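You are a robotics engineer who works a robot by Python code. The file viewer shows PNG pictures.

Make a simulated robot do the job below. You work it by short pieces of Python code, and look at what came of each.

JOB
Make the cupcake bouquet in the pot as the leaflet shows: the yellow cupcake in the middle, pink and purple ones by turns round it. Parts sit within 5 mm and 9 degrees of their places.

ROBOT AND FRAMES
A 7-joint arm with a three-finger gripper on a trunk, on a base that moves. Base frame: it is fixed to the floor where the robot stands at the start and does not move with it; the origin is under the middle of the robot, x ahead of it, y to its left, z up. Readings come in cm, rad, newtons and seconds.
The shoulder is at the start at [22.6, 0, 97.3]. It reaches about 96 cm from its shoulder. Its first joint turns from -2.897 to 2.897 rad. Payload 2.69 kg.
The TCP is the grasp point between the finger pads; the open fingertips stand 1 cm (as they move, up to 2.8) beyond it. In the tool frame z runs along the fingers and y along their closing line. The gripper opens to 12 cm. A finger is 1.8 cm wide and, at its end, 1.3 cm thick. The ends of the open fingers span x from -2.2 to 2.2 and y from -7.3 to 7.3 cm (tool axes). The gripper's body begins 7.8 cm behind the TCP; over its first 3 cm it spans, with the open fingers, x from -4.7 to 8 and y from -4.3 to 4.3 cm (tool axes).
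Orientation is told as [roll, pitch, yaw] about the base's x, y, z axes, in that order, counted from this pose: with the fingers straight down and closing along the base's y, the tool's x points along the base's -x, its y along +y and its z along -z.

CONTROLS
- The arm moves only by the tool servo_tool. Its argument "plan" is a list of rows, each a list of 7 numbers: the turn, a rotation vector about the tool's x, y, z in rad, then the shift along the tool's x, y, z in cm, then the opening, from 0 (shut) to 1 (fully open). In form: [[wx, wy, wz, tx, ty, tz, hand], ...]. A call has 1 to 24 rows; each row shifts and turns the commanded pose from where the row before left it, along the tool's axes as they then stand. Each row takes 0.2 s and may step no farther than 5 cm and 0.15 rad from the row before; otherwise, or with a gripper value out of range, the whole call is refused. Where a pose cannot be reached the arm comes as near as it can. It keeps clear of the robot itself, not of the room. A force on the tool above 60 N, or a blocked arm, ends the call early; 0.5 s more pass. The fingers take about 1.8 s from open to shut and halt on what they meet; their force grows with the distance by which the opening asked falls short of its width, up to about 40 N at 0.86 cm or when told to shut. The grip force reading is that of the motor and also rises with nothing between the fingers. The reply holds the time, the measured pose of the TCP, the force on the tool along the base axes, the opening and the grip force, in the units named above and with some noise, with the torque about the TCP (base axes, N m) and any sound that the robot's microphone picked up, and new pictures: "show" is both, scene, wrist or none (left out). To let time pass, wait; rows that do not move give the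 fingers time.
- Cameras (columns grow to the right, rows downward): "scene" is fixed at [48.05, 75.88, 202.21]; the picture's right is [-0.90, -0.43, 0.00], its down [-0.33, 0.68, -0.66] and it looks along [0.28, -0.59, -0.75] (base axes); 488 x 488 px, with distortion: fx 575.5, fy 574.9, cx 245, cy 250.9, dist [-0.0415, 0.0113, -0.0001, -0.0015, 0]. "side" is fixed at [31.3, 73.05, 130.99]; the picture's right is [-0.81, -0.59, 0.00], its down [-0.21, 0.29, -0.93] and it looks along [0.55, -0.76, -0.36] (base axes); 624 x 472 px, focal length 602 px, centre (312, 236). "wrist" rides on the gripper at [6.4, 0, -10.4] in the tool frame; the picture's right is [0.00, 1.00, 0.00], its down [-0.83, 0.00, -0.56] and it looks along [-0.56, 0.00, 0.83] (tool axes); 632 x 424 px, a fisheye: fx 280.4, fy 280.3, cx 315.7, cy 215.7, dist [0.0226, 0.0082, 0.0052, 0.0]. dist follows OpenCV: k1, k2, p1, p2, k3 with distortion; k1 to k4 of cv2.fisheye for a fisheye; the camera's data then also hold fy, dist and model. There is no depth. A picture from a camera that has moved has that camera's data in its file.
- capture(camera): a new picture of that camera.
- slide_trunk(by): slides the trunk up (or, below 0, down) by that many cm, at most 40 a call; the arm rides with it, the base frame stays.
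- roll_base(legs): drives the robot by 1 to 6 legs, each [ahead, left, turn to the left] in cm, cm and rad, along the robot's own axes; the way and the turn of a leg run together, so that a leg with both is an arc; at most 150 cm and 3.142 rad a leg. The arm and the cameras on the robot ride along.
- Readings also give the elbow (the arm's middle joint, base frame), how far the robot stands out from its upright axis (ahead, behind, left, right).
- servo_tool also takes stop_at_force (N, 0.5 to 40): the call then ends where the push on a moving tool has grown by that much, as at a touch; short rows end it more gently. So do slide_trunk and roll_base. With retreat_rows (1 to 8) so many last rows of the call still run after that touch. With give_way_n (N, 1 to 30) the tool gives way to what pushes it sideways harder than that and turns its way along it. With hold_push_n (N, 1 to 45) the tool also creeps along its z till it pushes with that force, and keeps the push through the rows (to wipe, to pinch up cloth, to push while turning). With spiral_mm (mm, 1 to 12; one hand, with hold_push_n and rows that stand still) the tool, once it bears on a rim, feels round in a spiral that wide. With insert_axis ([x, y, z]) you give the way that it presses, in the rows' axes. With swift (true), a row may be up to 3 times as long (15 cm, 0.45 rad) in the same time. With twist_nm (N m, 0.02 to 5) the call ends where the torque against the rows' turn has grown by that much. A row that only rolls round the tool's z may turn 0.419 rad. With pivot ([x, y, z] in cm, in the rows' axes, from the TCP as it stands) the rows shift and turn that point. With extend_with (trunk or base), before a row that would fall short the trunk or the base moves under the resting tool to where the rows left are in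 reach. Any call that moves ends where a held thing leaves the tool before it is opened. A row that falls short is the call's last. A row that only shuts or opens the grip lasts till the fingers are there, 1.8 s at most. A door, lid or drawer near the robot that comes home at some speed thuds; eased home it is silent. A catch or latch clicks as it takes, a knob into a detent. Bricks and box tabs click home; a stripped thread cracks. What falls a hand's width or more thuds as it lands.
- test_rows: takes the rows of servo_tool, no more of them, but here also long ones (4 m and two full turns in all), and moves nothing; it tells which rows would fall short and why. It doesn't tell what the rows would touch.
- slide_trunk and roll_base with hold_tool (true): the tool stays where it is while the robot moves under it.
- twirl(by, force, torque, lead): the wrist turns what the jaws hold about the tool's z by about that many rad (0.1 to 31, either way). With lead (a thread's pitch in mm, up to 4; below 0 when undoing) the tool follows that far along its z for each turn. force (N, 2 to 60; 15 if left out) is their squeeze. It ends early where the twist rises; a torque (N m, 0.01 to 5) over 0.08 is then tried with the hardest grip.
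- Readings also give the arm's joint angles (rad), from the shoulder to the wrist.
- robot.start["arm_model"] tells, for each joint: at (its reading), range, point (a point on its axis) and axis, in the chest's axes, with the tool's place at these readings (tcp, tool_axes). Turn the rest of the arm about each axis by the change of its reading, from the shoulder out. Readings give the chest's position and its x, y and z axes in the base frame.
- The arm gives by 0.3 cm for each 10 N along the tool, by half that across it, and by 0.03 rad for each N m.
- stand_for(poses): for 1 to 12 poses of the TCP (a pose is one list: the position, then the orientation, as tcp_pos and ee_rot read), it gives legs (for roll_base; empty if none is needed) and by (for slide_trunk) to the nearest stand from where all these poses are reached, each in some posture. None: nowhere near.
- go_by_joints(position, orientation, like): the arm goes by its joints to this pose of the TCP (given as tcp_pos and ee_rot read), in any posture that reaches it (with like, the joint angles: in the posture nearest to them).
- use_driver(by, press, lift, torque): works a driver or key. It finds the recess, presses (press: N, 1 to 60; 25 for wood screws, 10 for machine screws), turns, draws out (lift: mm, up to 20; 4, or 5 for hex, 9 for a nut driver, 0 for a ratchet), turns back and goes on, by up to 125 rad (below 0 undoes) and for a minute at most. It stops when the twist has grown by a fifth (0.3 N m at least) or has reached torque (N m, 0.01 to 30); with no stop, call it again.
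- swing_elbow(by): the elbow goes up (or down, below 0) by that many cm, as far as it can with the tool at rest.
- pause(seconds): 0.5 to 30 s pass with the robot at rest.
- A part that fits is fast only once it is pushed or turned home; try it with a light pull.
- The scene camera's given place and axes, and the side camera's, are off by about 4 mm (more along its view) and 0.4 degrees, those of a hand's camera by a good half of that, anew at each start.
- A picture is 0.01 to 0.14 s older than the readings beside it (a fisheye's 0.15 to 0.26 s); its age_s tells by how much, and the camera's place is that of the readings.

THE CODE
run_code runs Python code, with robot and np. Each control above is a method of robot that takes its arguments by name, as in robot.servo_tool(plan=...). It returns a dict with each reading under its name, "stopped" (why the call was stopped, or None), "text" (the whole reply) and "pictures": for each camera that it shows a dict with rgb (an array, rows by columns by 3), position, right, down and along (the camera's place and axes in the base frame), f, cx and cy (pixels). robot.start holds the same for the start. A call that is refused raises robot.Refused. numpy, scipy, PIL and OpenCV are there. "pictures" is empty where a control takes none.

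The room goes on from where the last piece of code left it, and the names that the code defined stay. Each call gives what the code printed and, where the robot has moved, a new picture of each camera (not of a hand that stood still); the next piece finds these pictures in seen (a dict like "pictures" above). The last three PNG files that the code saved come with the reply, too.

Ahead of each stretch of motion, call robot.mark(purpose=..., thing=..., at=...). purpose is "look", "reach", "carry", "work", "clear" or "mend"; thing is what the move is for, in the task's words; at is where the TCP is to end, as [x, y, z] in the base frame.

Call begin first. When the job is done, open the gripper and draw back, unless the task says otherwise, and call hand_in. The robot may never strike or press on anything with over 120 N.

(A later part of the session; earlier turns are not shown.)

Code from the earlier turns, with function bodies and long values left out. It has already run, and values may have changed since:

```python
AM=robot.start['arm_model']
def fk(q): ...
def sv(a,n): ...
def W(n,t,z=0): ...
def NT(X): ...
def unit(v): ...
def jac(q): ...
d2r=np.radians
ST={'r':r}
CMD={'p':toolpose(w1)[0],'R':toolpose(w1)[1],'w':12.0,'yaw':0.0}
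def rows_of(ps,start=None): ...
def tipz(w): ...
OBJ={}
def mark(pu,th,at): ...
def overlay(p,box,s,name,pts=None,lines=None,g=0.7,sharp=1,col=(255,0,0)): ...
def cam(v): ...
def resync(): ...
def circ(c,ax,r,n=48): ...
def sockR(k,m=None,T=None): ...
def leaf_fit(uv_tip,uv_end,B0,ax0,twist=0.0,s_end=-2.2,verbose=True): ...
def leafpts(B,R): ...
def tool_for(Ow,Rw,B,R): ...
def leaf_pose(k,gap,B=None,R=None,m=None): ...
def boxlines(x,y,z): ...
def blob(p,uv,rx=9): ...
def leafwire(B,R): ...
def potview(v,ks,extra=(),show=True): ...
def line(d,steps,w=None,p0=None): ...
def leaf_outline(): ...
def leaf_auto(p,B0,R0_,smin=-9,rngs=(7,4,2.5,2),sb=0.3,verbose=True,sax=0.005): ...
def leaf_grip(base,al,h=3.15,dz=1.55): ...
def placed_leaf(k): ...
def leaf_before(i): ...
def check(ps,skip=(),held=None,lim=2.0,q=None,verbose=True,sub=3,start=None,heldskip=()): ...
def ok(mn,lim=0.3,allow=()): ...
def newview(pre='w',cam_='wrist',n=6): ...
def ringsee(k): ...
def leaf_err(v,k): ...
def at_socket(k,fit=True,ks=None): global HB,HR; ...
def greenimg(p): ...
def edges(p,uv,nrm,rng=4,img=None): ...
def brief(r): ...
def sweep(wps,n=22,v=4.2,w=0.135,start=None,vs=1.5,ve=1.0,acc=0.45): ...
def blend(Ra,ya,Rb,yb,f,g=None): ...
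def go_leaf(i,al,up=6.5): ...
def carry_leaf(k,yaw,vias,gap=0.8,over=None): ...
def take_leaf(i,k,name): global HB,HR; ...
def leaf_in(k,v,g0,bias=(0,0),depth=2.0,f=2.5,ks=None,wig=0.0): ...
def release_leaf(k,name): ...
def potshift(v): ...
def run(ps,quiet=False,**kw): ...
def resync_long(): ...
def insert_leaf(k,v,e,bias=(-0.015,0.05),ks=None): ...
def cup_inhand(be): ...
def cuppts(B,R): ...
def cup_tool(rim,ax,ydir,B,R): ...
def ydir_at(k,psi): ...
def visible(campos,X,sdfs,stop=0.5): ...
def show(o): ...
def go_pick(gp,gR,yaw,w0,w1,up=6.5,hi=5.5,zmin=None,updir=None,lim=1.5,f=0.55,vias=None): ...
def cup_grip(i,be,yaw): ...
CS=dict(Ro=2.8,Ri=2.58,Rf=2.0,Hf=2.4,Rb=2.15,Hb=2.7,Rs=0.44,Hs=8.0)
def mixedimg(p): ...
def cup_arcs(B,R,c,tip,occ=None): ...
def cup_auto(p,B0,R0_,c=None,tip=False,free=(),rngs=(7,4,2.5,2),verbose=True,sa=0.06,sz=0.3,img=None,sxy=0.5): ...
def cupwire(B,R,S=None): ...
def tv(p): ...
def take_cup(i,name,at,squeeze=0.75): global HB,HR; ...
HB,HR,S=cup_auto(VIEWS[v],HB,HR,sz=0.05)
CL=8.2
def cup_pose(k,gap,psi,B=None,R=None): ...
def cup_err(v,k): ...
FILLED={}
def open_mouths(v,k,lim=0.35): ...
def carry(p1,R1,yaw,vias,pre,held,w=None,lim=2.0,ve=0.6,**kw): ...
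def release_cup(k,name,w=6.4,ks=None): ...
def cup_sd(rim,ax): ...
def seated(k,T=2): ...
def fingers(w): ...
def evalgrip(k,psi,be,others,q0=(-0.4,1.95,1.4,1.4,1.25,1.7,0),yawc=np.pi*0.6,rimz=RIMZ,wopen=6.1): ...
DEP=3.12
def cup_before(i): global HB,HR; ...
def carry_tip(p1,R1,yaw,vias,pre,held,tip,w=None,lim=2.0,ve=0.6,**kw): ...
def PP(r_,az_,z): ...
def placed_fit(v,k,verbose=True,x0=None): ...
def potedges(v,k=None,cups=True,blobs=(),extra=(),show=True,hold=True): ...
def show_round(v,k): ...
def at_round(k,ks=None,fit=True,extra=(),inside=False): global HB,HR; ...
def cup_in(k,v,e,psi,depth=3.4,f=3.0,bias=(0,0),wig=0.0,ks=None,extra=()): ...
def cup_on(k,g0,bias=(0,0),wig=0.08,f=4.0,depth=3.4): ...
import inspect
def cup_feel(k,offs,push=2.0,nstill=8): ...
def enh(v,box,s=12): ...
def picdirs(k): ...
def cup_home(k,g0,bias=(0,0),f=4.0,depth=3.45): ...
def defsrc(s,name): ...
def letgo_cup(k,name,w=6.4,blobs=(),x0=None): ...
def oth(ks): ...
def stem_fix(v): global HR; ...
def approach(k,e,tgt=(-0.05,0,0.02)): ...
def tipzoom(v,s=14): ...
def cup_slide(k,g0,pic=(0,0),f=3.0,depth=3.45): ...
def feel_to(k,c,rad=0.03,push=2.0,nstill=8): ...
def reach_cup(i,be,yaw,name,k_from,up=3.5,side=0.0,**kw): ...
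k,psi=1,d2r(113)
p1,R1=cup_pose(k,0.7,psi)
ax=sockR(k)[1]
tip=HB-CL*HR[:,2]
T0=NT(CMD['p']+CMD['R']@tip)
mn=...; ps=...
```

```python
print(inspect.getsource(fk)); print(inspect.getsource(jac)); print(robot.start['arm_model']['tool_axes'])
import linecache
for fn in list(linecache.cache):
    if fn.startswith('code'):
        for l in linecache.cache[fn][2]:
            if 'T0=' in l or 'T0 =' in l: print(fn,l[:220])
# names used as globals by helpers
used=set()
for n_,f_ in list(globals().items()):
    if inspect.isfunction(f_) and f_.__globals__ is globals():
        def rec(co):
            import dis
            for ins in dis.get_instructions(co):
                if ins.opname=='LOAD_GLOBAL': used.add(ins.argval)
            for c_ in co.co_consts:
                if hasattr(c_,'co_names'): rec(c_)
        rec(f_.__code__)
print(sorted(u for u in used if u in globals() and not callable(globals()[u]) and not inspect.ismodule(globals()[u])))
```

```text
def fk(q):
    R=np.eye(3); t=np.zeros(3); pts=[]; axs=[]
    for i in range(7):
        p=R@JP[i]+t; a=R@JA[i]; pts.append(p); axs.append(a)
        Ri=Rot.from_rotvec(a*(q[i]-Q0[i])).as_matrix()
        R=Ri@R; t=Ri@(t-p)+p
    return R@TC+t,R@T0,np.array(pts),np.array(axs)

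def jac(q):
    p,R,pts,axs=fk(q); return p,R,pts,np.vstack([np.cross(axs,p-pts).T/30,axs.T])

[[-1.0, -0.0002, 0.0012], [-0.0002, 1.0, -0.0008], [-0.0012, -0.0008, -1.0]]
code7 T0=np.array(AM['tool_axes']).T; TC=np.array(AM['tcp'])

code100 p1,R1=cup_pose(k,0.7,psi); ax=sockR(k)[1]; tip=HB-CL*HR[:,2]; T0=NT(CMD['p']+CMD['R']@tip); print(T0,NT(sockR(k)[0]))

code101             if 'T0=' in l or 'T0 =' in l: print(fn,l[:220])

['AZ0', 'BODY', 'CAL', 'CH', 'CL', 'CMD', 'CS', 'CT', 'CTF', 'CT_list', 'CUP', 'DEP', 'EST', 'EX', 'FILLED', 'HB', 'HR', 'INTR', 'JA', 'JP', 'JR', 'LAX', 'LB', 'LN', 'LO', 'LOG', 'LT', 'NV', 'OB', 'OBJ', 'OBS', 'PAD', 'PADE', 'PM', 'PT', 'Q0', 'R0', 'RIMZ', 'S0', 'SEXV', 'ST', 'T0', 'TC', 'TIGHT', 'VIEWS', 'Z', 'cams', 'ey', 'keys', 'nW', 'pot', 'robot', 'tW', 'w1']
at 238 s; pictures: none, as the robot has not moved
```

```python
T0=np.array(AM['tool_axes']).T
p1,R1=cup_pose(k,0.7,psi); ax=sockR(k)[1]; tip=HB-CL*HR[:,2]; tp0=NT(CMD['p']+CMD['R']@tip)
ps,mn=carry_tip(p1,R1,d2r(120),[(W(tp0[0]+0.5,tp0[1]-1.5,92.5),0.03),(W(93,3,97.5),0.45),(PP(13,98,99.6),0.85)],[1.2*ax],cuppts(HB,HR),tip,lim=2.5)
if ok(mn,lim=0.6):
    r=run(ps); v,e=at_round(k); sv(tipzoom(v),'b.png')
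```

```text
22 rows; ikerr 0.00 q_end [-0.75  1.94  1.29  1.62  0.97  1.64  0.05] margin [1.35 0.11 1.14 0.91 1.27 0.15 1.26] elbow z min 113 near: [('held-tubes', 0.9, 18), ('held-foam', 1.4, 0), ('held-u0', 2.2, 18), ('arm-shelf', 2.3, 14), ('held-uNone', 2.5, 18)]
t 242.9 stop:  | tcp [100.36 -24.52 104.67] F [0.1, -0.2, 0.3] w 5.5 gf 24.1 q [-0.75  1.94  1.28  1.62  0.97  1.65  0.05] el [ 75.38   4.98 117.25] trunk 0.3
    ['mean force: [0.32, 0.33, -0.18]']
    off cmd (n,t,z) [0.09 0.04 0.07] deg [ 0.01  0.06 -0.16]
    servo err [0.09 0.04 0.07] [ 0.01  0.06 -0.16]
cup rim [-0.22  0.13  1.6 ] tip [1.9  0.12 9.21] beta 15.6 side 0.1 med 0.30 {}
w56 ex [ 0.05  0.02  0.13  0.1   0.13 -0.19] n 169 med 0.37
tip: gap 0.64, side -0.09, normal 0.03; tilt side 0.0 normal 0.1
at 243 s; pictures: scene, wrist, side, a.png, b.png
```

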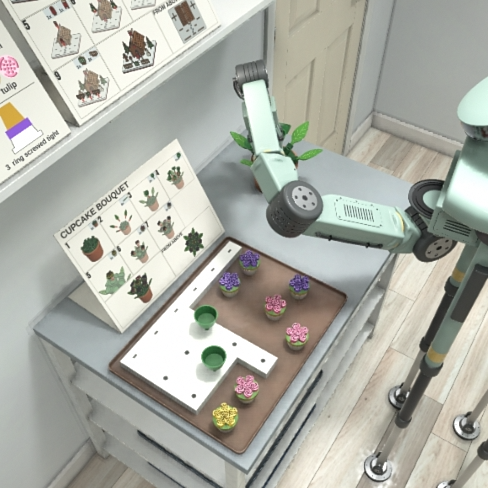

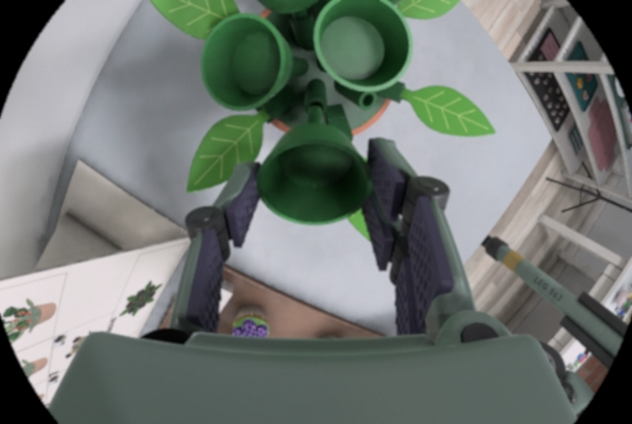

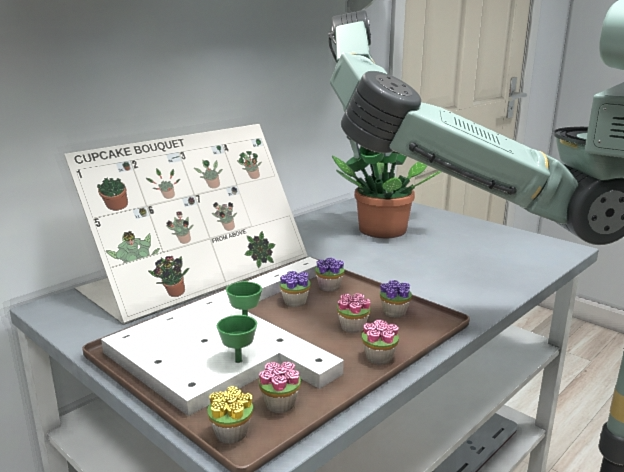

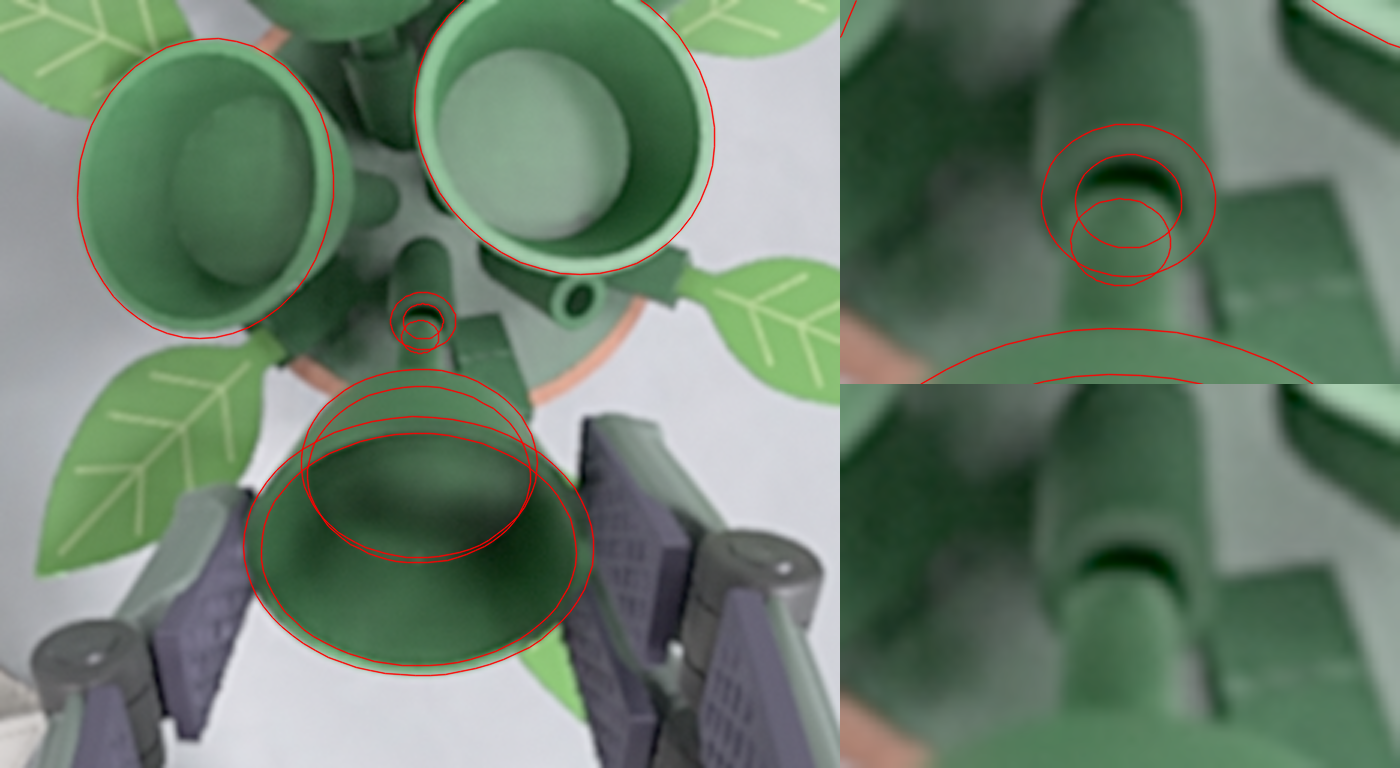

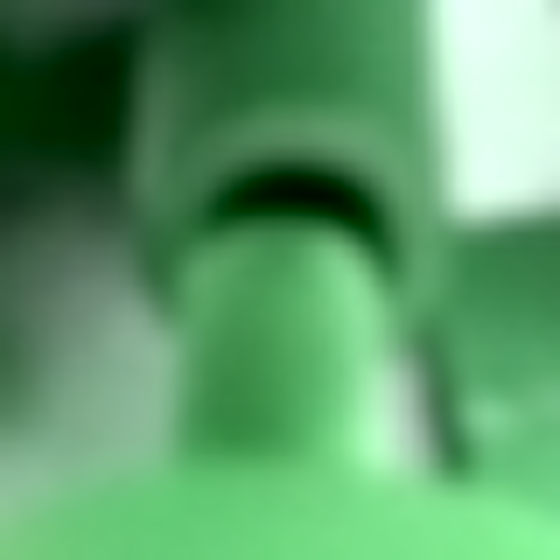

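```python
def cup_slide(k,g0,pic=(0,0),f=2.5,depth=3.5):
    resync(); c,ax,t=sockR(k); n=np.cross(ax,t); p0=CMD['p'].copy(); b=np.array(pic)@picdirs(k); l=b[0]*t+b[1]*n
    G=[g-g0 for g in [.55,.3,.1,-.05,-.16,-.25,-.34,-.48,-.75,-1.05,-1.45,-1.85,-2.2,-2.55,-2.8]+list(np.arange(-3.0,-depth-0.01,-0.12)) if g-g0<-0.04]
    r=run([dict(CMD,p=p0+g*ax+l*(0.6 if i==0 else 1)) for i,g in enumerate(G)][:24],stop_at_force=f,quiet=True)
    r=robot.pause(seconds=0.5); ST['r']=r; print('force',r['text'].split('mean force:')[1][:22])
    return at_round(k,inside=True)
mark('work','ring cup 4',cup_pose(k,-DEP,psi)[0])
v0=v; v,e=cup_slide(k,e[0],(0.01,-0.19)); sv(np.hstack([tipzoom(v0),tipzoom(v)]),'b.png')
```

```text
t 247.6 stop: stopped in row 20: the force on the tool changed by as much  | tcp [100.58 -26.15 101.18] F [-0.3, 0.4, 0.5] w 5.5 gf 24.0 q [-0.73  1.9   1.33  1.66  1.01  1.58  0.02] el [ 76.76   4.56 115.74] trunk 0.4
    off cmd (n,t,z) [-0.09  0.13  0.19] deg [-0.01  0.   -0.01]
force  [-0.63, 0.39, -0.2]
w
cup rim [-0.2   0.12  1.58] tip [1.84 0.11 9.21] beta 14.9 side 0.1 med 0.26 {}
w57 ex [ 0.09  0.07  0.16 -0.01 -0.   -0.66] n 145 med 0.36
tip: gap -3.26, side 0.11, normal -0.22; tilt side -0.2 normal 0.8
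at 248 s; pictures: scene, wrist, side, a.png, b.png
```

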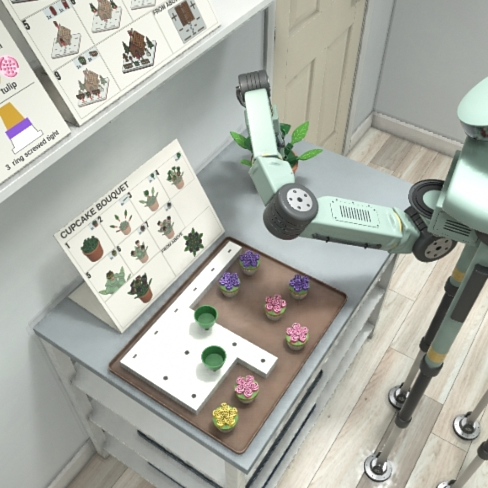

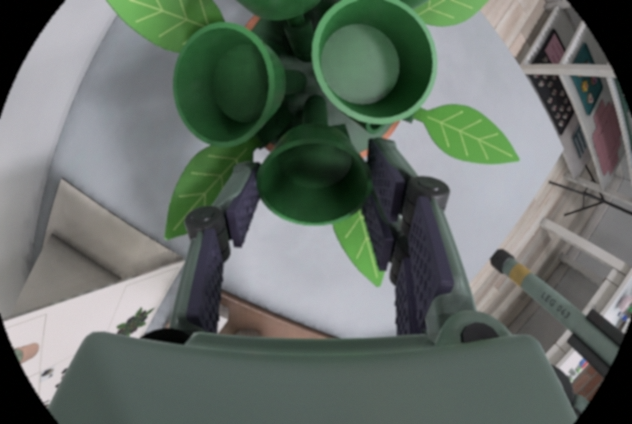

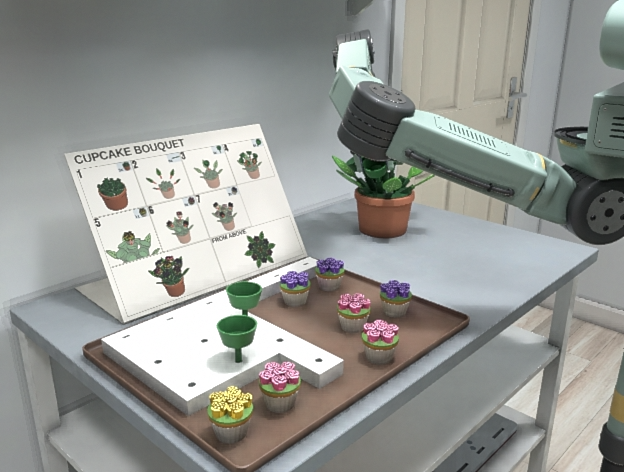

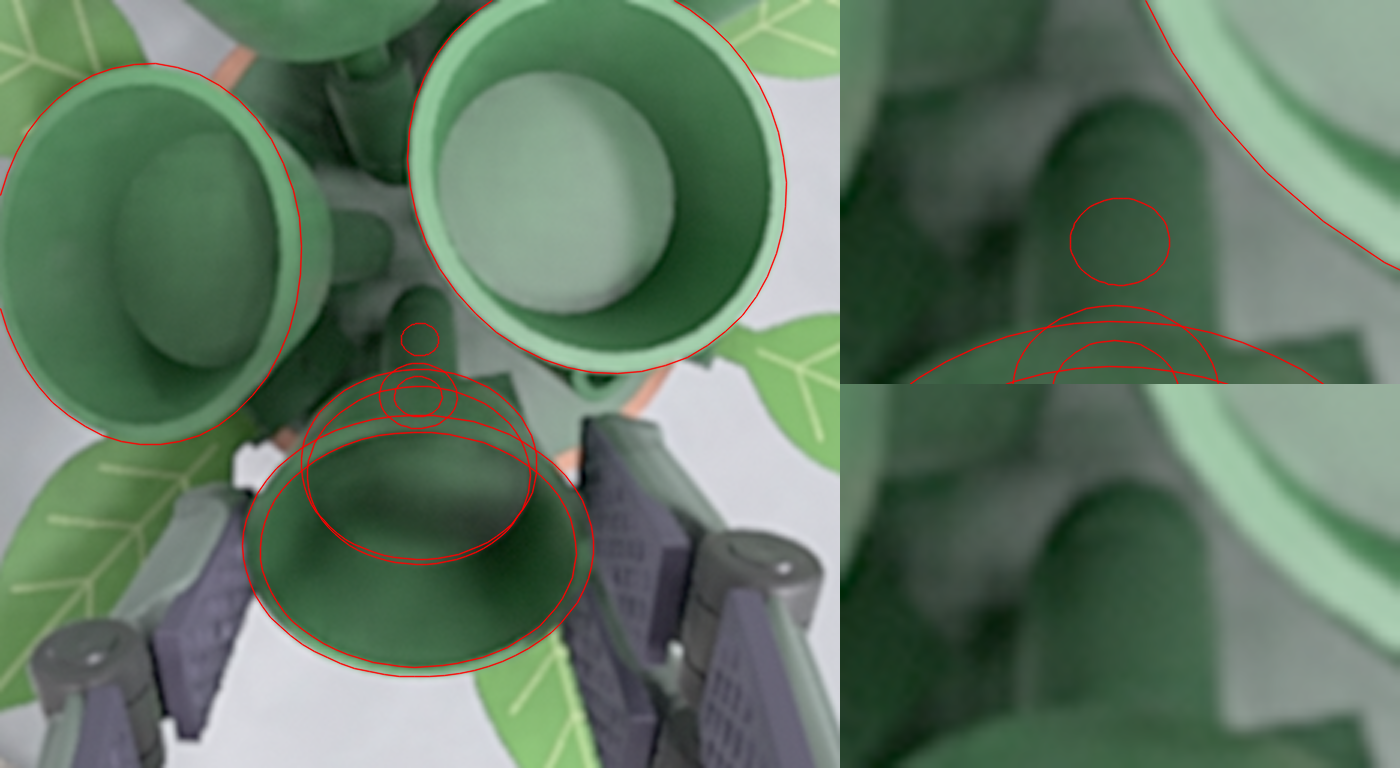

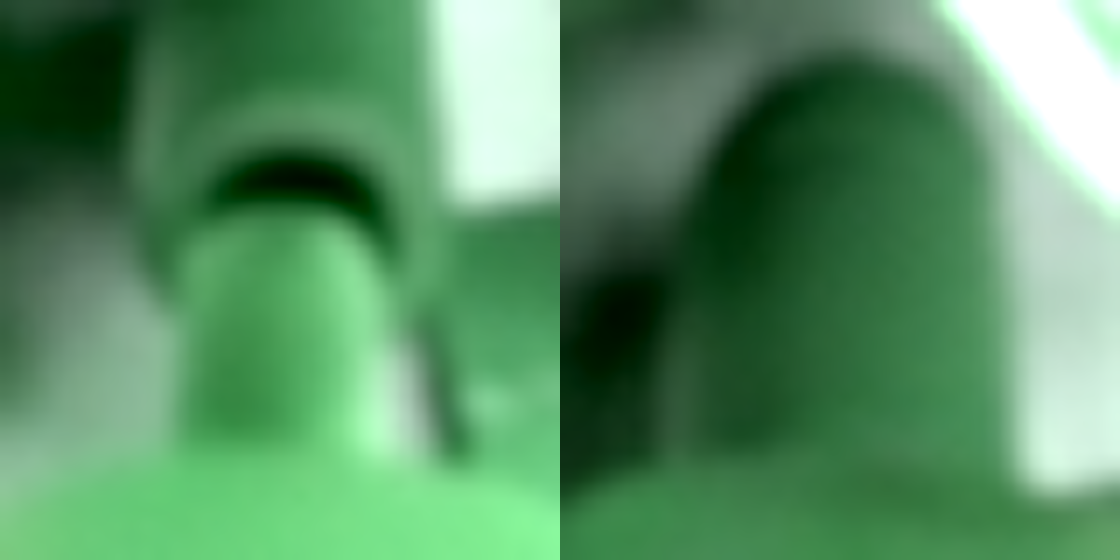

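```python
v=letgo_cup(1,'ring cup 4',x0=[0,-0.03,-0.05])
def scan(k,others,bes=(0,6,12,18),psis=range(-180,180,10),yawc=2.4,**kw):
    out=[]
    for psi_ in psis:
        for be in bes:
            r=evalgrip(k,d2r(psi_),d2r(be),oth(others),yawc=yawc,**kw)
            if r['ik']<0.1: out.append(r)
    out.sort(key=lambda r:-r['cl'])
    for r in out[:10]: print(k,{k_:(float(v_) if k_!='q' else v_) for k_,v_ in r.items()})
print('R3 with 4'); scan(3,[None,4,5,0,1],bes=(6,12,18))
print('R2 last'); scan(2,[None,4,5,0,1,3],rimz=1.9,wopen=5.95)
print('R2 with 1'); scan(2,[None,4,5,0,1],bes=(6,12,18))
print('R3 last'); scan(3,[None,4,5,0,1,2],rimz=1.9,wopen=5.95)
```

```text
w58 ex [ 0.09  0.07  0.16 -0.01 -0.01 -0.63] n 145 med 0.36
cup 1 depth 3.00 tilt side -0.0 normal -2.2 score 1882
[0.0, -0.8, 0.0] 6.38
R3 with 4
3 {'psi': 50.0, 'be': 12.0, 'cl': 1.12, 'room': 9.0, 'ik': 0.0, 'yaw': 180.0, 'vis': 0.66, 'q': array([-0.16,  2.09,  1.45,  1.59,  1.27,  1.96, -1.44]), 'd': 55.5}
3 {'psi': 50.0, 'be': 6.0, 'cl': 1.07, 'room': 11.2, 'ik': 0.0, 'yaw': 179.0, 'vis': 0.23, 'q': array([-0.17,  2.08,  1.42,  1.67,  1.35,  1.96, -1.48]), 'd': 53.5}
3 {'psi': 50.0, 'be': 18.0, 'cl': 0.91, 'room': 7.3, 'ik': 0.0, 'yaw': 181.0, 'vis': 1.08, 'q': array([-0.14,  2.12,  1.51,  1.5 ,  1.16,  1.95, -1.39]), 'd': 57.4}
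3 {'psi': -110.0, 'be': 6.0, 'cl': 0.89, 'room': 16.3, 'ik': 0.0, 'yaw': 18.0, 'vis': 0.23, 'q': array([-0.17,  2.11,  1.42,  1.82,  1.49,  1.95,  1.23]), 'd': 49.7}
3 {'psi': -110.0, 'be': 12.0, 'cl': 0.82, 'room': 18.8, 'ik': 0.0, 'yaw': 17.0, 'vis': 0.66, 'q': array([-0.15,  2.13,  1.45,  1.88,  1.55,  1.95,  1.2 ]), 'd': 48.3}
3 {'psi': -110.0, 'be': 18.0, 'cl': 0.76, 'room': 21.4, 'ik': 0.0, 'yaw': 16.0, 'vis': 1.08, 'q': array([-0.13,  2.15,  1.48,  1.93,  1.62,  1.97,  1.16]), 'd': 46.8}
3 {'psi': 40.0, 'be': 18.0, 'cl': 0.73, 'room': 7.6, 'ik': 0.0, 'yaw': 172.0, 'vis': 1.08, 'q': array([-0.1 ,  2.13,  1.55,  1.48,  1.16,  1.99, -1.22]), 'd': 57.9}
3 {'psi': 40.0, 'be': 12.0, 'cl': 0.72, 'room': 9.2, 'ik': 0.0, 'yaw': 170.0, 'vis': 0.66, 'q': array([-0.13,  2.1 ,  1.47,  1.57,  1.27,  1.99, -1.27]), 'd': 55.9}
3 {'psi': 40.0, 'be': 6.0, 'cl': 0.66, 'room': 11.2, 'ik': 0.0, 'yaw': 169.0, 'vis': 0.23, 'q': array([-0.16,  2.09,  1.43,  1.66,  1.35,  1.97, -1.3 ]), 'd': 53.7}
3 {'psi': -120.0, 'be': 6.0, 'cl': 0.62, 'room': 16.4, 'ik': 0.0, 'yaw': 7.0, 'vis': 0.23, 'q': array([-0.18,  2.11,  1.41,  1.83,  1.49,  1.94,  1.41]), 'd': 49.4}
R2 last
2 {'psi': 30.0, 'be': 18.0, 'cl': 0.22, 'room': 15.7, 'ik': 0.0, 'yaw': 102.0, 'vis': 1.08, 'q': array([-0.6 ,  2.09,  1.19,  2.05,  1.36,  1.75, -0.16]), 'd': 43.5}
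2 {'psi': 30.0, 'be': 12.0, 'cl': 0.18, 'room': 16.4, 'ik': 0.0, 'yaw': 101.0, 'vis': 0.65, 'q': array([-0.69,  2.09,  1.15,  2.1 ,  1.35,  1.63, -0.13]), 'd': 41.9}
2 {'psi': 30.0, 'be': 6.0, 'cl': 0.11, 'room': 17.2, 'ik': 0.0, 'yaw': 99.0, 'vis': 0.21, 'q': array([-0.77,  2.05,  1.11,  2.15,  1.37,  1.55, -0.11]), 'd': 40.4}
2 {'psi': -30.0, 'be': 18.0, 'cl': 0.07, 'room': 23.5, 'ik': 0.0, 'yaw': 42.0, 'vis': 1.08, 'q': array([-0.7 ,  2.07,  1.13,  2.31,  1.61,  1.66,  0.71]), 'd': 35.7}
2 {'psi': 30.0, 'be': 0.0, 'cl': 0.06, 'room': 18.0, 'ik': 0.0, 'yaw': 98.0, 'vis': -0.24, 'q': array([-0.84,  2.  ,  1.07,  2.2 ,  1.39,  1.46, -0.08]), 'd': 38.9}
2 {'psi': -30.0, 'be': 12.0, 'cl': -0.0, 'room': 21.8, 'ik': 0.0, 'yaw': 41.0, 'vis': 0.65, 'q': array([-0.78,  2.09,  1.11,  2.28,  1.52,  1.53,  0.79]), 'd': 36.5}
2 {'psi': -30.0, 'be': 0.0, 'cl': -0.04, 'room': 18.2, 'ik': 0.0, 'yaw': 38.0, 'vis': -0.24, 'q': array([-0.84,  2.  ,  1.07,  2.21,  1.39,  1.46,  0.96]), 'd': 38.7}
2 {'psi': -90.0, 'be': 18.0, 'cl': -0.07, 'room': 26.1, 'ik': 0.0, 'yaw': -22.0, 'vis': 1.08, 'q': array([-0.98,  1.97,  1.05,  2.46,  1.71,  1.3 ,  1.81]), 'd': 30.6}
2 {'psi': -30.0, 'be': 6.0, 'cl': -0.08, 'room': 20.0, 'ik': 0.0, 'yaw': 39.0, 'vis': 0.21, 'q': array([-0.82,  2.05,  1.09,  2.25,  1.45,  1.49,  0.88]), 'd': 37.5}
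2 {'psi': -20.0, 'be': 18.0, 'cl': -0.09, 'room': 22.4, 'ik': 0.0, 'yaw': 53.0, 'vis': 1.08, 'q': array([-0.66,  2.07,  1.14,  2.26,  1.58,  1.7 ,  0.56]), 'd': 37.0}
R2 with 1
2 {'psi': 110.0, 'be': 12.0, 'cl': 1.12, 'room': 12.9, 'ik': 0.0, 'yaw': 177.0, 'vis': 0.66, 'q': array([-0.78,  1.96,  1.11,  2.04,  1.22,  1.54, -1.34]), 'd': 43.7}
2 {'psi': 110.0, 'be': 18.0, 'cl': 1.11, 'room': 10.6, 'ik': 0.0, 'yaw': 177.0, 'vis': 1.08, 'q': array([-0.74,  1.95,  1.14,  1.96,  1.15,  1.59, -1.29]), 'd': 46.0}
2 {'psi': 110.0, 'be': 6.0, 'cl': 1.09, 'room': 15.4, 'ik': 0.0, 'yaw': 178.0, 'vis': 0.23, 'q': array([-0.81,  1.98,  1.09,  2.12,  1.3 ,  1.5 , -1.4 ]), 'd': 41.3}
2 {'psi': -50.0, 'be': 6.0, 'cl': 0.84, 'room': 20.6, 'ik': 0.0, 'yaw': 19.0, 'vis': 0.23, 'q': array([-0.84,  2.03,  1.08,  2.27,  1.48,  1.45,  1.23]), 'd': 36.7}
2 {'psi': 120.0, 'be': 12.0, 'cl': 0.81, 'room': 13.2, 'ik': 0.0, 'yaw': 187.0, 'vis': 0.66, 'q': array([-0.8 ,  1.95,  1.1 ,  2.05,  1.22,  1.51, -1.5 ]), 'd': 43.3}
2 {'psi': 120.0, 'be': 18.0, 'cl': 0.78, 'room': 10.9, 'ik': 0.0, 'yaw': 186.0, 'vis': 1.08, 'q': array([-0.78,  1.93,  1.12,  1.98,  1.15,  1.55, -1.44]), 'd': 45.5}
2 {'psi': -50.0, 'be': 12.0, 'cl': 0.75, 'room': 23.0, 'ik': 0.0, 'yaw': 20.0, 'vis': 0.66, 'q': array([-0.83,  2.07,  1.09,  2.33,  1.57,  1.47,  1.13]), 'd': 34.9}
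2 {'psi': 120.0, 'be': 6.0, 'cl': 0.75, 'room': 15.5, 'ik': 0.0, 'yaw': 187.0, 'vis': 0.23, 'q': array([-0.83,  1.97,  1.09,  2.13,  1.3 ,  1.48, -1.57]), 'd': 41.0}
2 {'psi': -50.0, 'be': 18.0, 'cl': 0.67, 'room': 25.2, 'ik': 0.0, 'yaw': 21.0, 'vis': 1.08, 'q': array([-0.81,  2.1 ,  1.11,  2.38,  1.66,  1.49,  1.04]), 'd': 33.2}
2 {'psi': -40.0, 'be': 6.0, 'cl': 0.47, 'room': 20.4, 'ik': 0.0, 'yaw': 29.0, 'vis': 0.23, 'q': array([-0.83,  2.04,  1.09,  2.26,  1.47,  1.47,  1.05]), 'd': 37.1}
R3 last
3 {'psi': 30.0, 'be': 18.0, 'cl': 0.12, 'room': 7.9, 'ik': 0.0, 'yaw': 162.0, 'vis': 1.08, 'q': array([-0.06,  2.15,  1.6 ,  1.46,  1.16,  2.01, -1.05]), 'd': 58.4}
3 {'psi': 30.0, 'be': 6.0, 'cl': 0.02, 'room': 11.3, 'ik': 0.0, 'yaw': 159.0, 'vis': 0.21, 'q': array([-0.14,  2.09,  1.44,  1.65,  1.35,  1.98, -1.13]), 'd': 53.9}
3 {'psi': -30.0, 'be': 0.0, 'cl': -0.04, 'room': 13.5, 'ik': 0.0, 'yaw': 98.0, 'vis': -0.24, 'q': array([-0.18,  2.08,  1.39,  1.75,  1.43,  1.96, -0.12]), 'd': 51.5}
3 {'psi': 30.0, 'be': 0.0, 'cl': -0.04, 'room': 13.4, 'ik': 0.0, 'yaw': 158.0, 'vis': -0.24, 'q': array([-0.18,  2.08,  1.39,  1.75,  1.43,  1.96, -1.16]), 'd': 51.5}
3 {'psi': 40.0, 'be': 18.0, 'cl': -0.1, 'room': 7.4, 'ik': 0.0, 'yaw': 172.0, 'vis': 1.08, 'q': array([-0.1 ,  2.13,  1.55,  1.47,  1.16,  1.99, -1.22]), 'd': 58.1}
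3 {'psi': -40.0, 'be': 6.0, 'cl': -0.15, 'room': 13.9, 'ik': 0.0, 'yaw': 89.0, 'vis': 0.21, 'q': array([-0.1 ,  2.13,  1.49,  1.7 ,  1.41,  2.  ,  0.05]), 'd': 52.9}
3 {'psi': 40.0, 'be': 6.0, 'cl': -0.17, 'room': 11.1, 'ik': 0.0, 'yaw': 169.0, 'vis': 0.21, 'q': array([-0.16,  2.09,  1.43,  1.66,  1.35,  1.97, -1.3 ]), 'd': 53.8}
3 {'psi': 40.0, 'be': 12.0, 'cl': -0.17, 'room': 9.1, 'ik': 0.0, 'yaw': 170.0, 'vis': 0.65, 'q': array([-0.13,  2.1 ,  1.47,  1.57,  1.27,  1.99, -1.27]), 'd': 56.0}
3 {'psi': -160.0, 'be': 18.0, 'cl': -0.18, 'room': 20.4, 'ik': 0.0, 'yaw': -36.0, 'vis': 1.08, 'q': array([-0.34,  2.11,  1.31,  2.05,  1.61,  1.77,  2.06]), 'd': 43.4}
3 {'psi': -40.0, 'be': 0.0, 'cl': -0.19, 'room': 13.6, 'ik': 0.0, 'yaw': 88.0, 'vis': -0.24, 'q': array([-0.17,  2.08,  1.39,  1.75,  1.43,  1.96,  0.05]), 'd': 51.5}
at 249 s; pictures: scene, wrist, side, a.png
```

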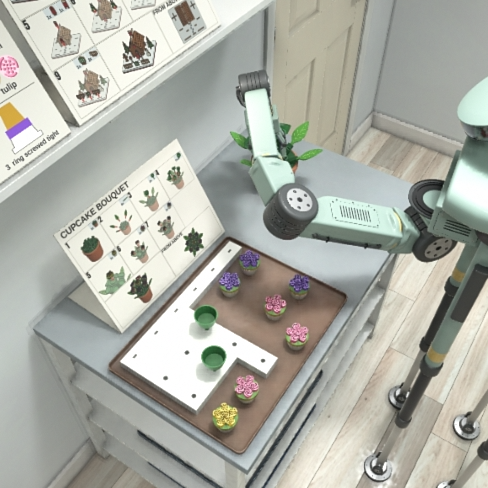

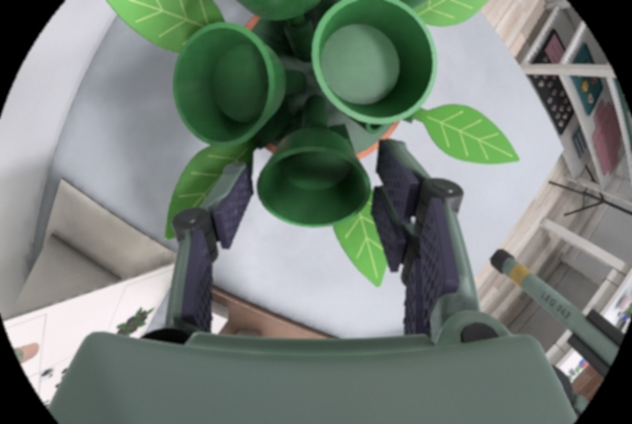

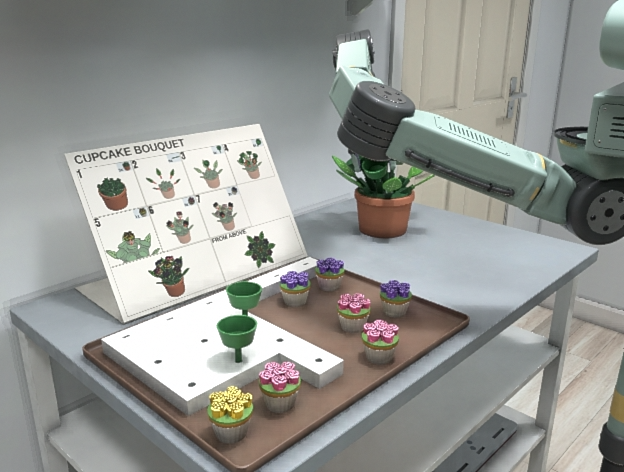

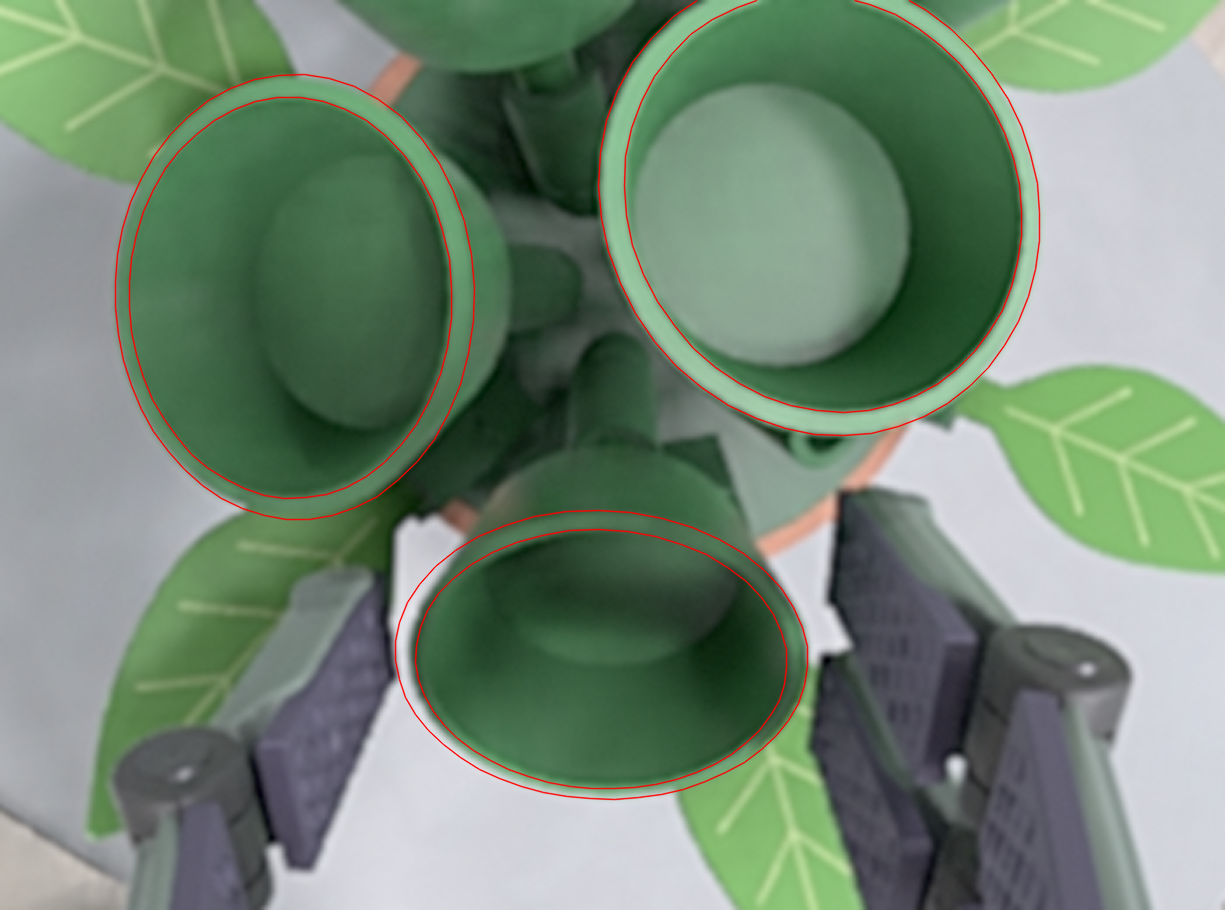

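```python
B,R=placed_fit(v,1,x0=[0.035,-0.035,-0.15])
ls=[circ(B,R[:,2],CS[r_]) for r_ in('Ro','Ri')]
sv(overlay(cam(v),(240,130,390,240),5,None,lines=ls,g=0.7),'b.png')
m,ax,t=sockR(1); n=np.cross(ax,t); a=unit(ax-0.036*n+0.008*t); FILLED[1]=(m-1.4*ax+(CL-3.15+1.4)*a,a); OBJ['u1']=cup_sd(*FILLED[1])
print(reach_cup(5,14,82.2,'ring cup 5',1,up=3.8,side=0.05,vias=[(W(96,-12,105),0.25),(W(84,14,100.5),0.7)]))
```

```text
cup 1 depth 3.06 tilt side 0.3 normal -2.5 score 1741
22 rows; ikerr 0.00 q_end [-1.75  1.77  1.45  1.73  1.6   1.62  1.72] margin [1.11 0.24 1.12 0.7  1.26 0.14 1.26] elbow z min 111 near: [('fing-u1', 0.4, 0), ('fing-c5', 0.5, 18), ('fing-u0', 1.4, 0), ('fing-uNone', 1.5, 0)]
t 253.5 stop:  | tcp [79.28 29.8  91.95] F [-0.3, 0.4, 0.2] w 6.86 gf 0.1 q [-1.75  1.76  1.44  1.73  1.6   1.64  1.72] el [ 44.5   16.02 110.43] trunk 0.4
    ['mean force: [-0.09, -0.07, -0.21]']
    off cmd (n,t,z) [-0.08  0.04 -0.07] deg [-0.01  0.17 -0.  ]
    servo err [-0.08  0.04 -0.07] [-0.01  0.17 -0.  ]
cup rim [-0.61  0.15  1.69] tip [1.35 0.11 9.34] beta 14.4 side 0.3 med 0.28 {}
   expected [-0.17 -0.01  1.57]
True
at 254 s; pictures: scene, wrist, side, b.png, a.png
```

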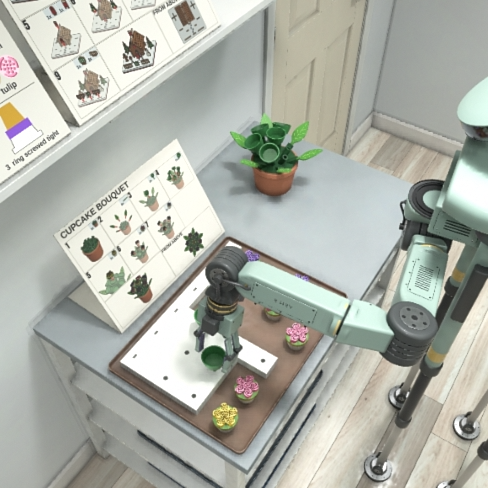

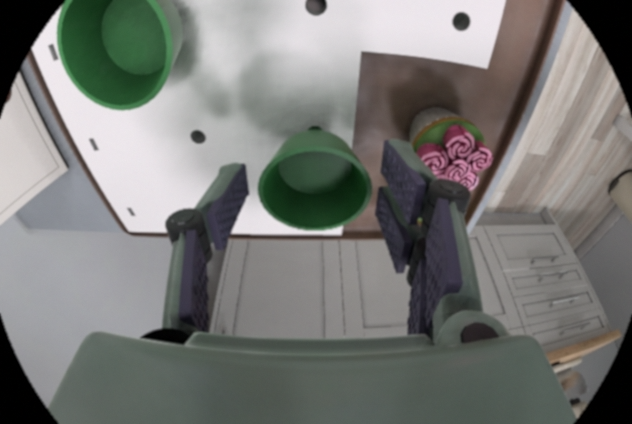

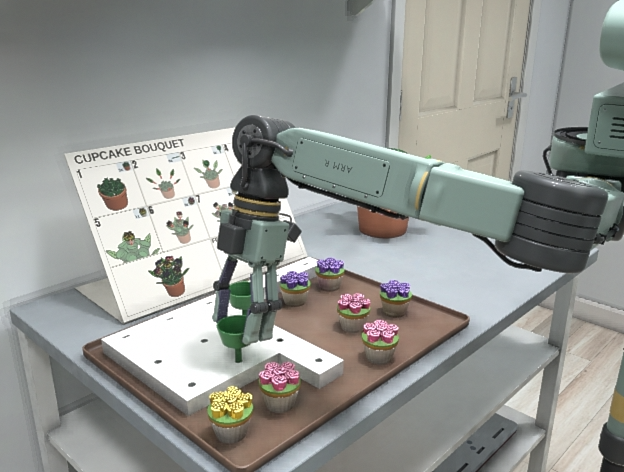

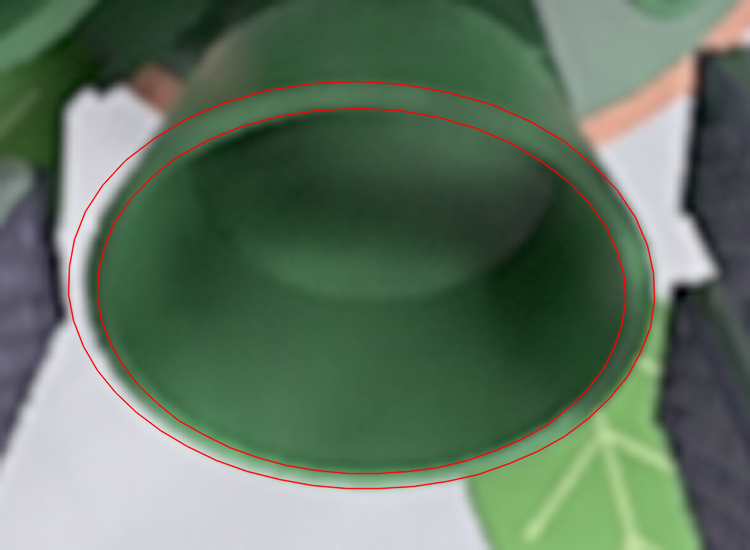

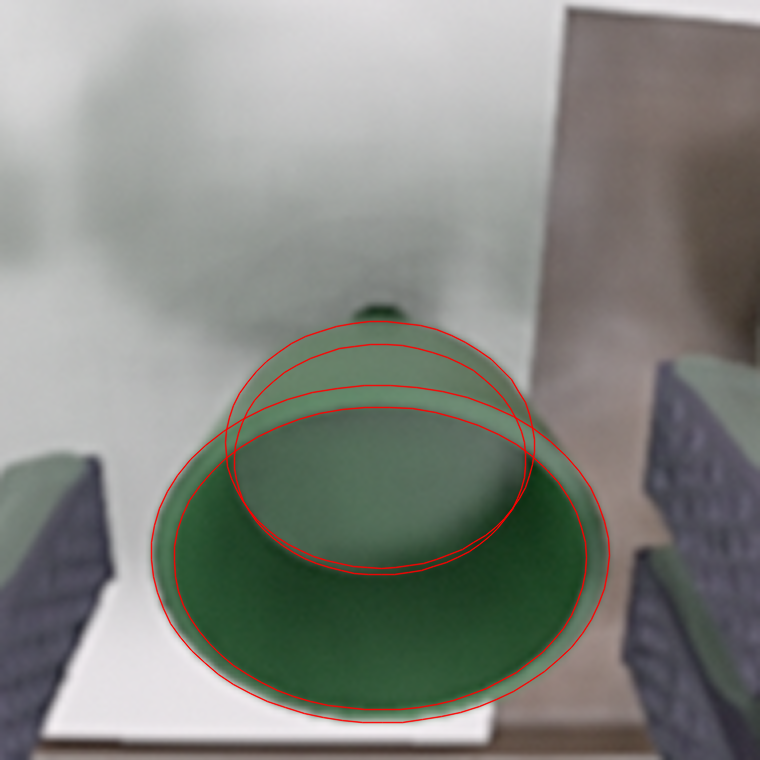

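```python
vc5=newview()
k,psi=3,d2r(50)
take_cup(5,'ring cup 5',cup_pose(k,-DEP,psi)[0],squeeze=0.95)
p1,R1=cup_pose(k,0.7,psi); ax=sockR(k)[1]; tip=HB-CL*HR[:,2]; tp0=NT(CMD['p']+CMD['R']@tip); print(tp0,NT(sockR(k)[0]))
for vs in([(PP(13,160,101),0.8),(PP(7.5,200,99),0.97)],[(PP(11,150,100),0.8),(PP(6.8,195,98.5),0.97)],[(PP(10,170,100),0.85)]):
    ps,mn=carry_tip(p1,R1,d2r(180),[(W(tp0[0]+0.3,tp0[1]-2,91),0.03),(W(84,0,97.5),0.42)]+vs,[1.1*ax],cuppts(HB,HR),tip,lim=2.5)
```

```text
grip 5.5 28.5 F [0.5, -0.2, 1.7]
cup rim [-0.25  0.11  1.7 ] tip [1.74 0.04 9.35] beta 14.6 side 0.5 med 0.27 {}
[79.23 30.92 85.49] [ 99.49 -35.85  95.23]
speed x1.14
24 rows; ikerr 1.11 q_end [-0.16  2.1   1.47  1.56  1.22  1.95 -1.41] margin [1.11 0.02 1.1  0.43 1.32 0.01 1.26] elbow z min 113 near: [('held-tubes', 0.9, 20), ('held-foam', 1.5, 0), ('held-uNone', 2.3, 20), ('held-u4', 2.3, 20)]
speed x1.10
24 rows; ikerr 0.00 q_end [-0.16  2.1   1.47  1.56  1.22  1.95 -1.41] margin [1.11 0.02 1.09 0.43 1.32 0.   1.26] elbow z min 113 near: [('held-tubes', 0.9, 20), ('held-foam', 1.5, 0), ('held-f2', 1.8, 14), ('held-uNone', 2.3, 20), ('held-u4', 2.3, 20)]
speed x1.12
24 rows; ikerr 0.00 q_end [-0.16  2.1   1.47  1.56  1.22  1.95 -1.41] margin [1.11 0.01 1.09 0.43 1.32 0.   1.26] elbow z min 113 near: [('held-tubes', 0.9, 20), ('held-foam', 1.5, 0), ('held-uNone', 2.3, 20), ('held-u4', 2.3, 20)]
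at 256 s; pictures: scene, wrist, side
```

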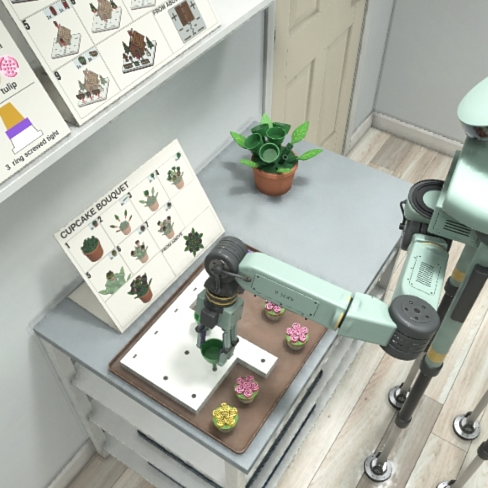

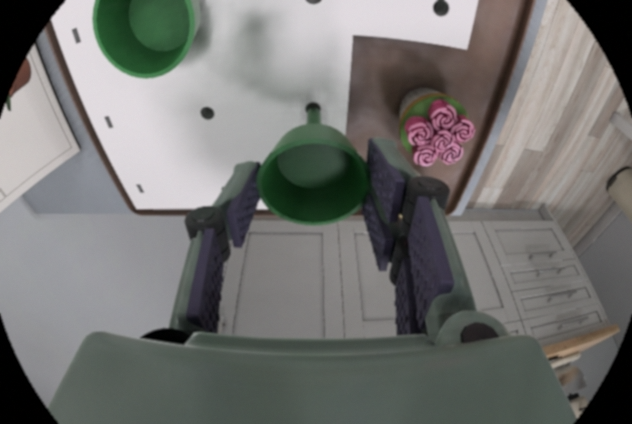

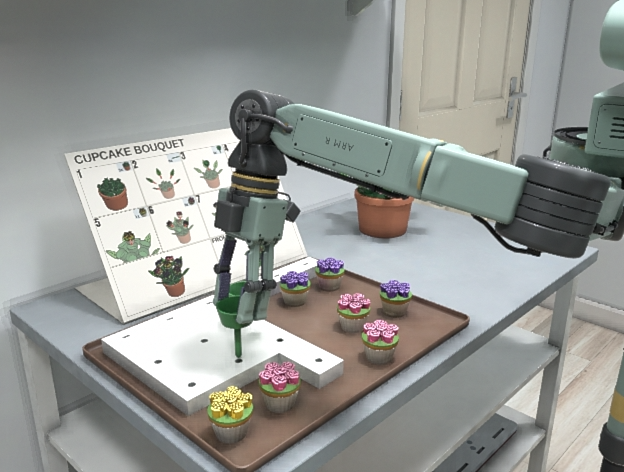

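```python
for vs in([(PP(10,170,99.6),0.72)],[(PP(10,165,99.6),0.68),(PP(6.2,205,98.0),0.93)]):
    ps,mn=carry_tip(p1,R1,d2r(180),[(W(tp0[0]+0.3,tp0[1]-2,91),0.03),(W(84,0,97.5),0.38)]+vs,[0.9*ax],cuppts(HB,HR),tip,lim=2.5)
    print(robot.test_rows(plan=rows_of(ps))['text'][:300])
```

```text
speed x1.22
24 rows; ikerr 0.00 q_end [-0.16  2.1   1.47  1.56  1.22  1.94 -1.41] margin [1.11 0.01 1.09 0.44 1.32 0.   1.26] elbow z min 113 near: [('held-tubes', 0.9, 20), ('held-foam', 1.5, 0), ('held-uNone', 2.3, 20), ('held-u4', 2.3, 20), ('held-f2', 2.4, 13)]
every row is in reach
speed x1.24
24 rows; ikerr 0.00 q_end [-0.16  2.1   1.47  1.56  1.22  1.94 -1.41] margin [1.11 0.01 1.08 0.44 1.32 0.   1.26] elbow z min 113 near: [('held-tubes', 0.9, 20), ('held-foam', 1.5, 0), ('held-f2', 2.1, 13), ('held-uNone', 2.3, 20), ('held-u4', 2.3, 20)]
every row is in reach
at 256 s; pictures: scene, wrist, side
```

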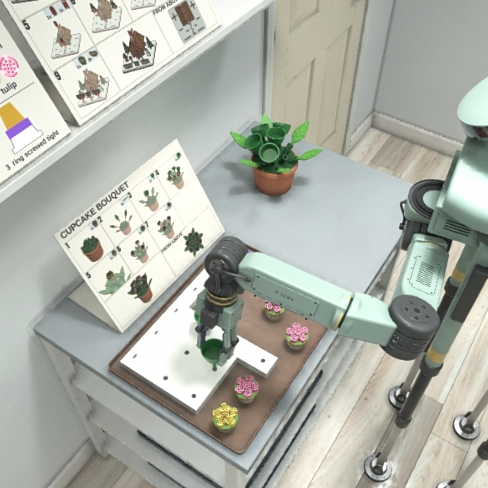

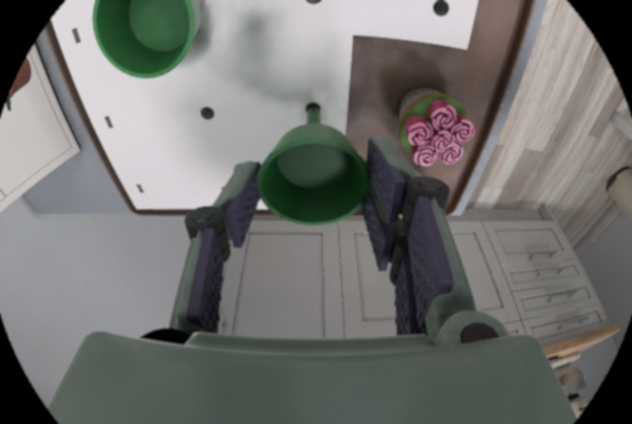

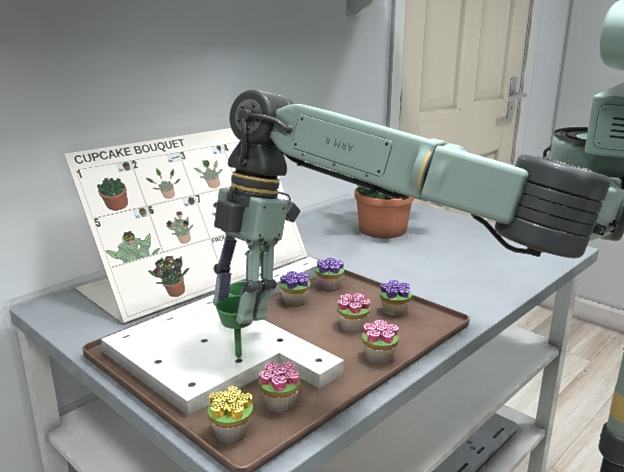

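```python
ps,mn=carry_tip(p1,R1,d2r(180),[(W(tp0[0]+0.3,tp0[1]-2,91),0.03),(W(84,0,97.5),0.4),(PP(10,170,99.8),0.75)],[1.0*ax],cuppts(HB,HR),tip,lim=2.5)
if ok(mn,lim=0.6):
    r=run(ps); v,e=at_round(k); sv(tipzoom(v),'b.png')
```

```text
speed x1.20
24 rows; ikerr 0.00 q_end [-0.16  2.1   1.47  1.56  1.22  1.95 -1.41] margin [1.11 0.01 1.09 0.43 1.32 0.   1.26] elbow z min 113 near: [('held-tubes', 0.9, 20), ('held-foam', 1.5, 0), ('held-uNone', 2.3, 20), ('held-u4', 2.3, 20)]
t 261.1 stop:  | tcp [ 96.71 -39.32 104.87] F [0.1, -0.7, 0.1] w 5.5 gf 28.2 q [-0.16  2.13  1.5   1.55  1.2   1.93 -1.4 ] el [ 82.08 -12.84 122.78] trunk 0.4
    ['mean force: [0.35, 0.17, -0.27]']
    off cmd (n,t,z) [ 0.24 -0.01 -0.  ] deg [-0.12  0.07  0.15]
    servo err [ 0.24 -0.01 -0.  ] [-0.12  0.07  0.15]
cup rim [-0.25  0.11  1.7 ] tip [1.74 0.03 9.35] beta 14.6 side 0.6 med 0.35 {}
w60 ex [ 0.01  0.02  0.01 -0.08  0.02 -0.35] n 280 med 0.66
tip: gap 0.60, side 0.19, normal 0.11; tilt side 0.1 normal 0.1
at 261 s; pictures: scene, wrist, side, a.png, b.png
```

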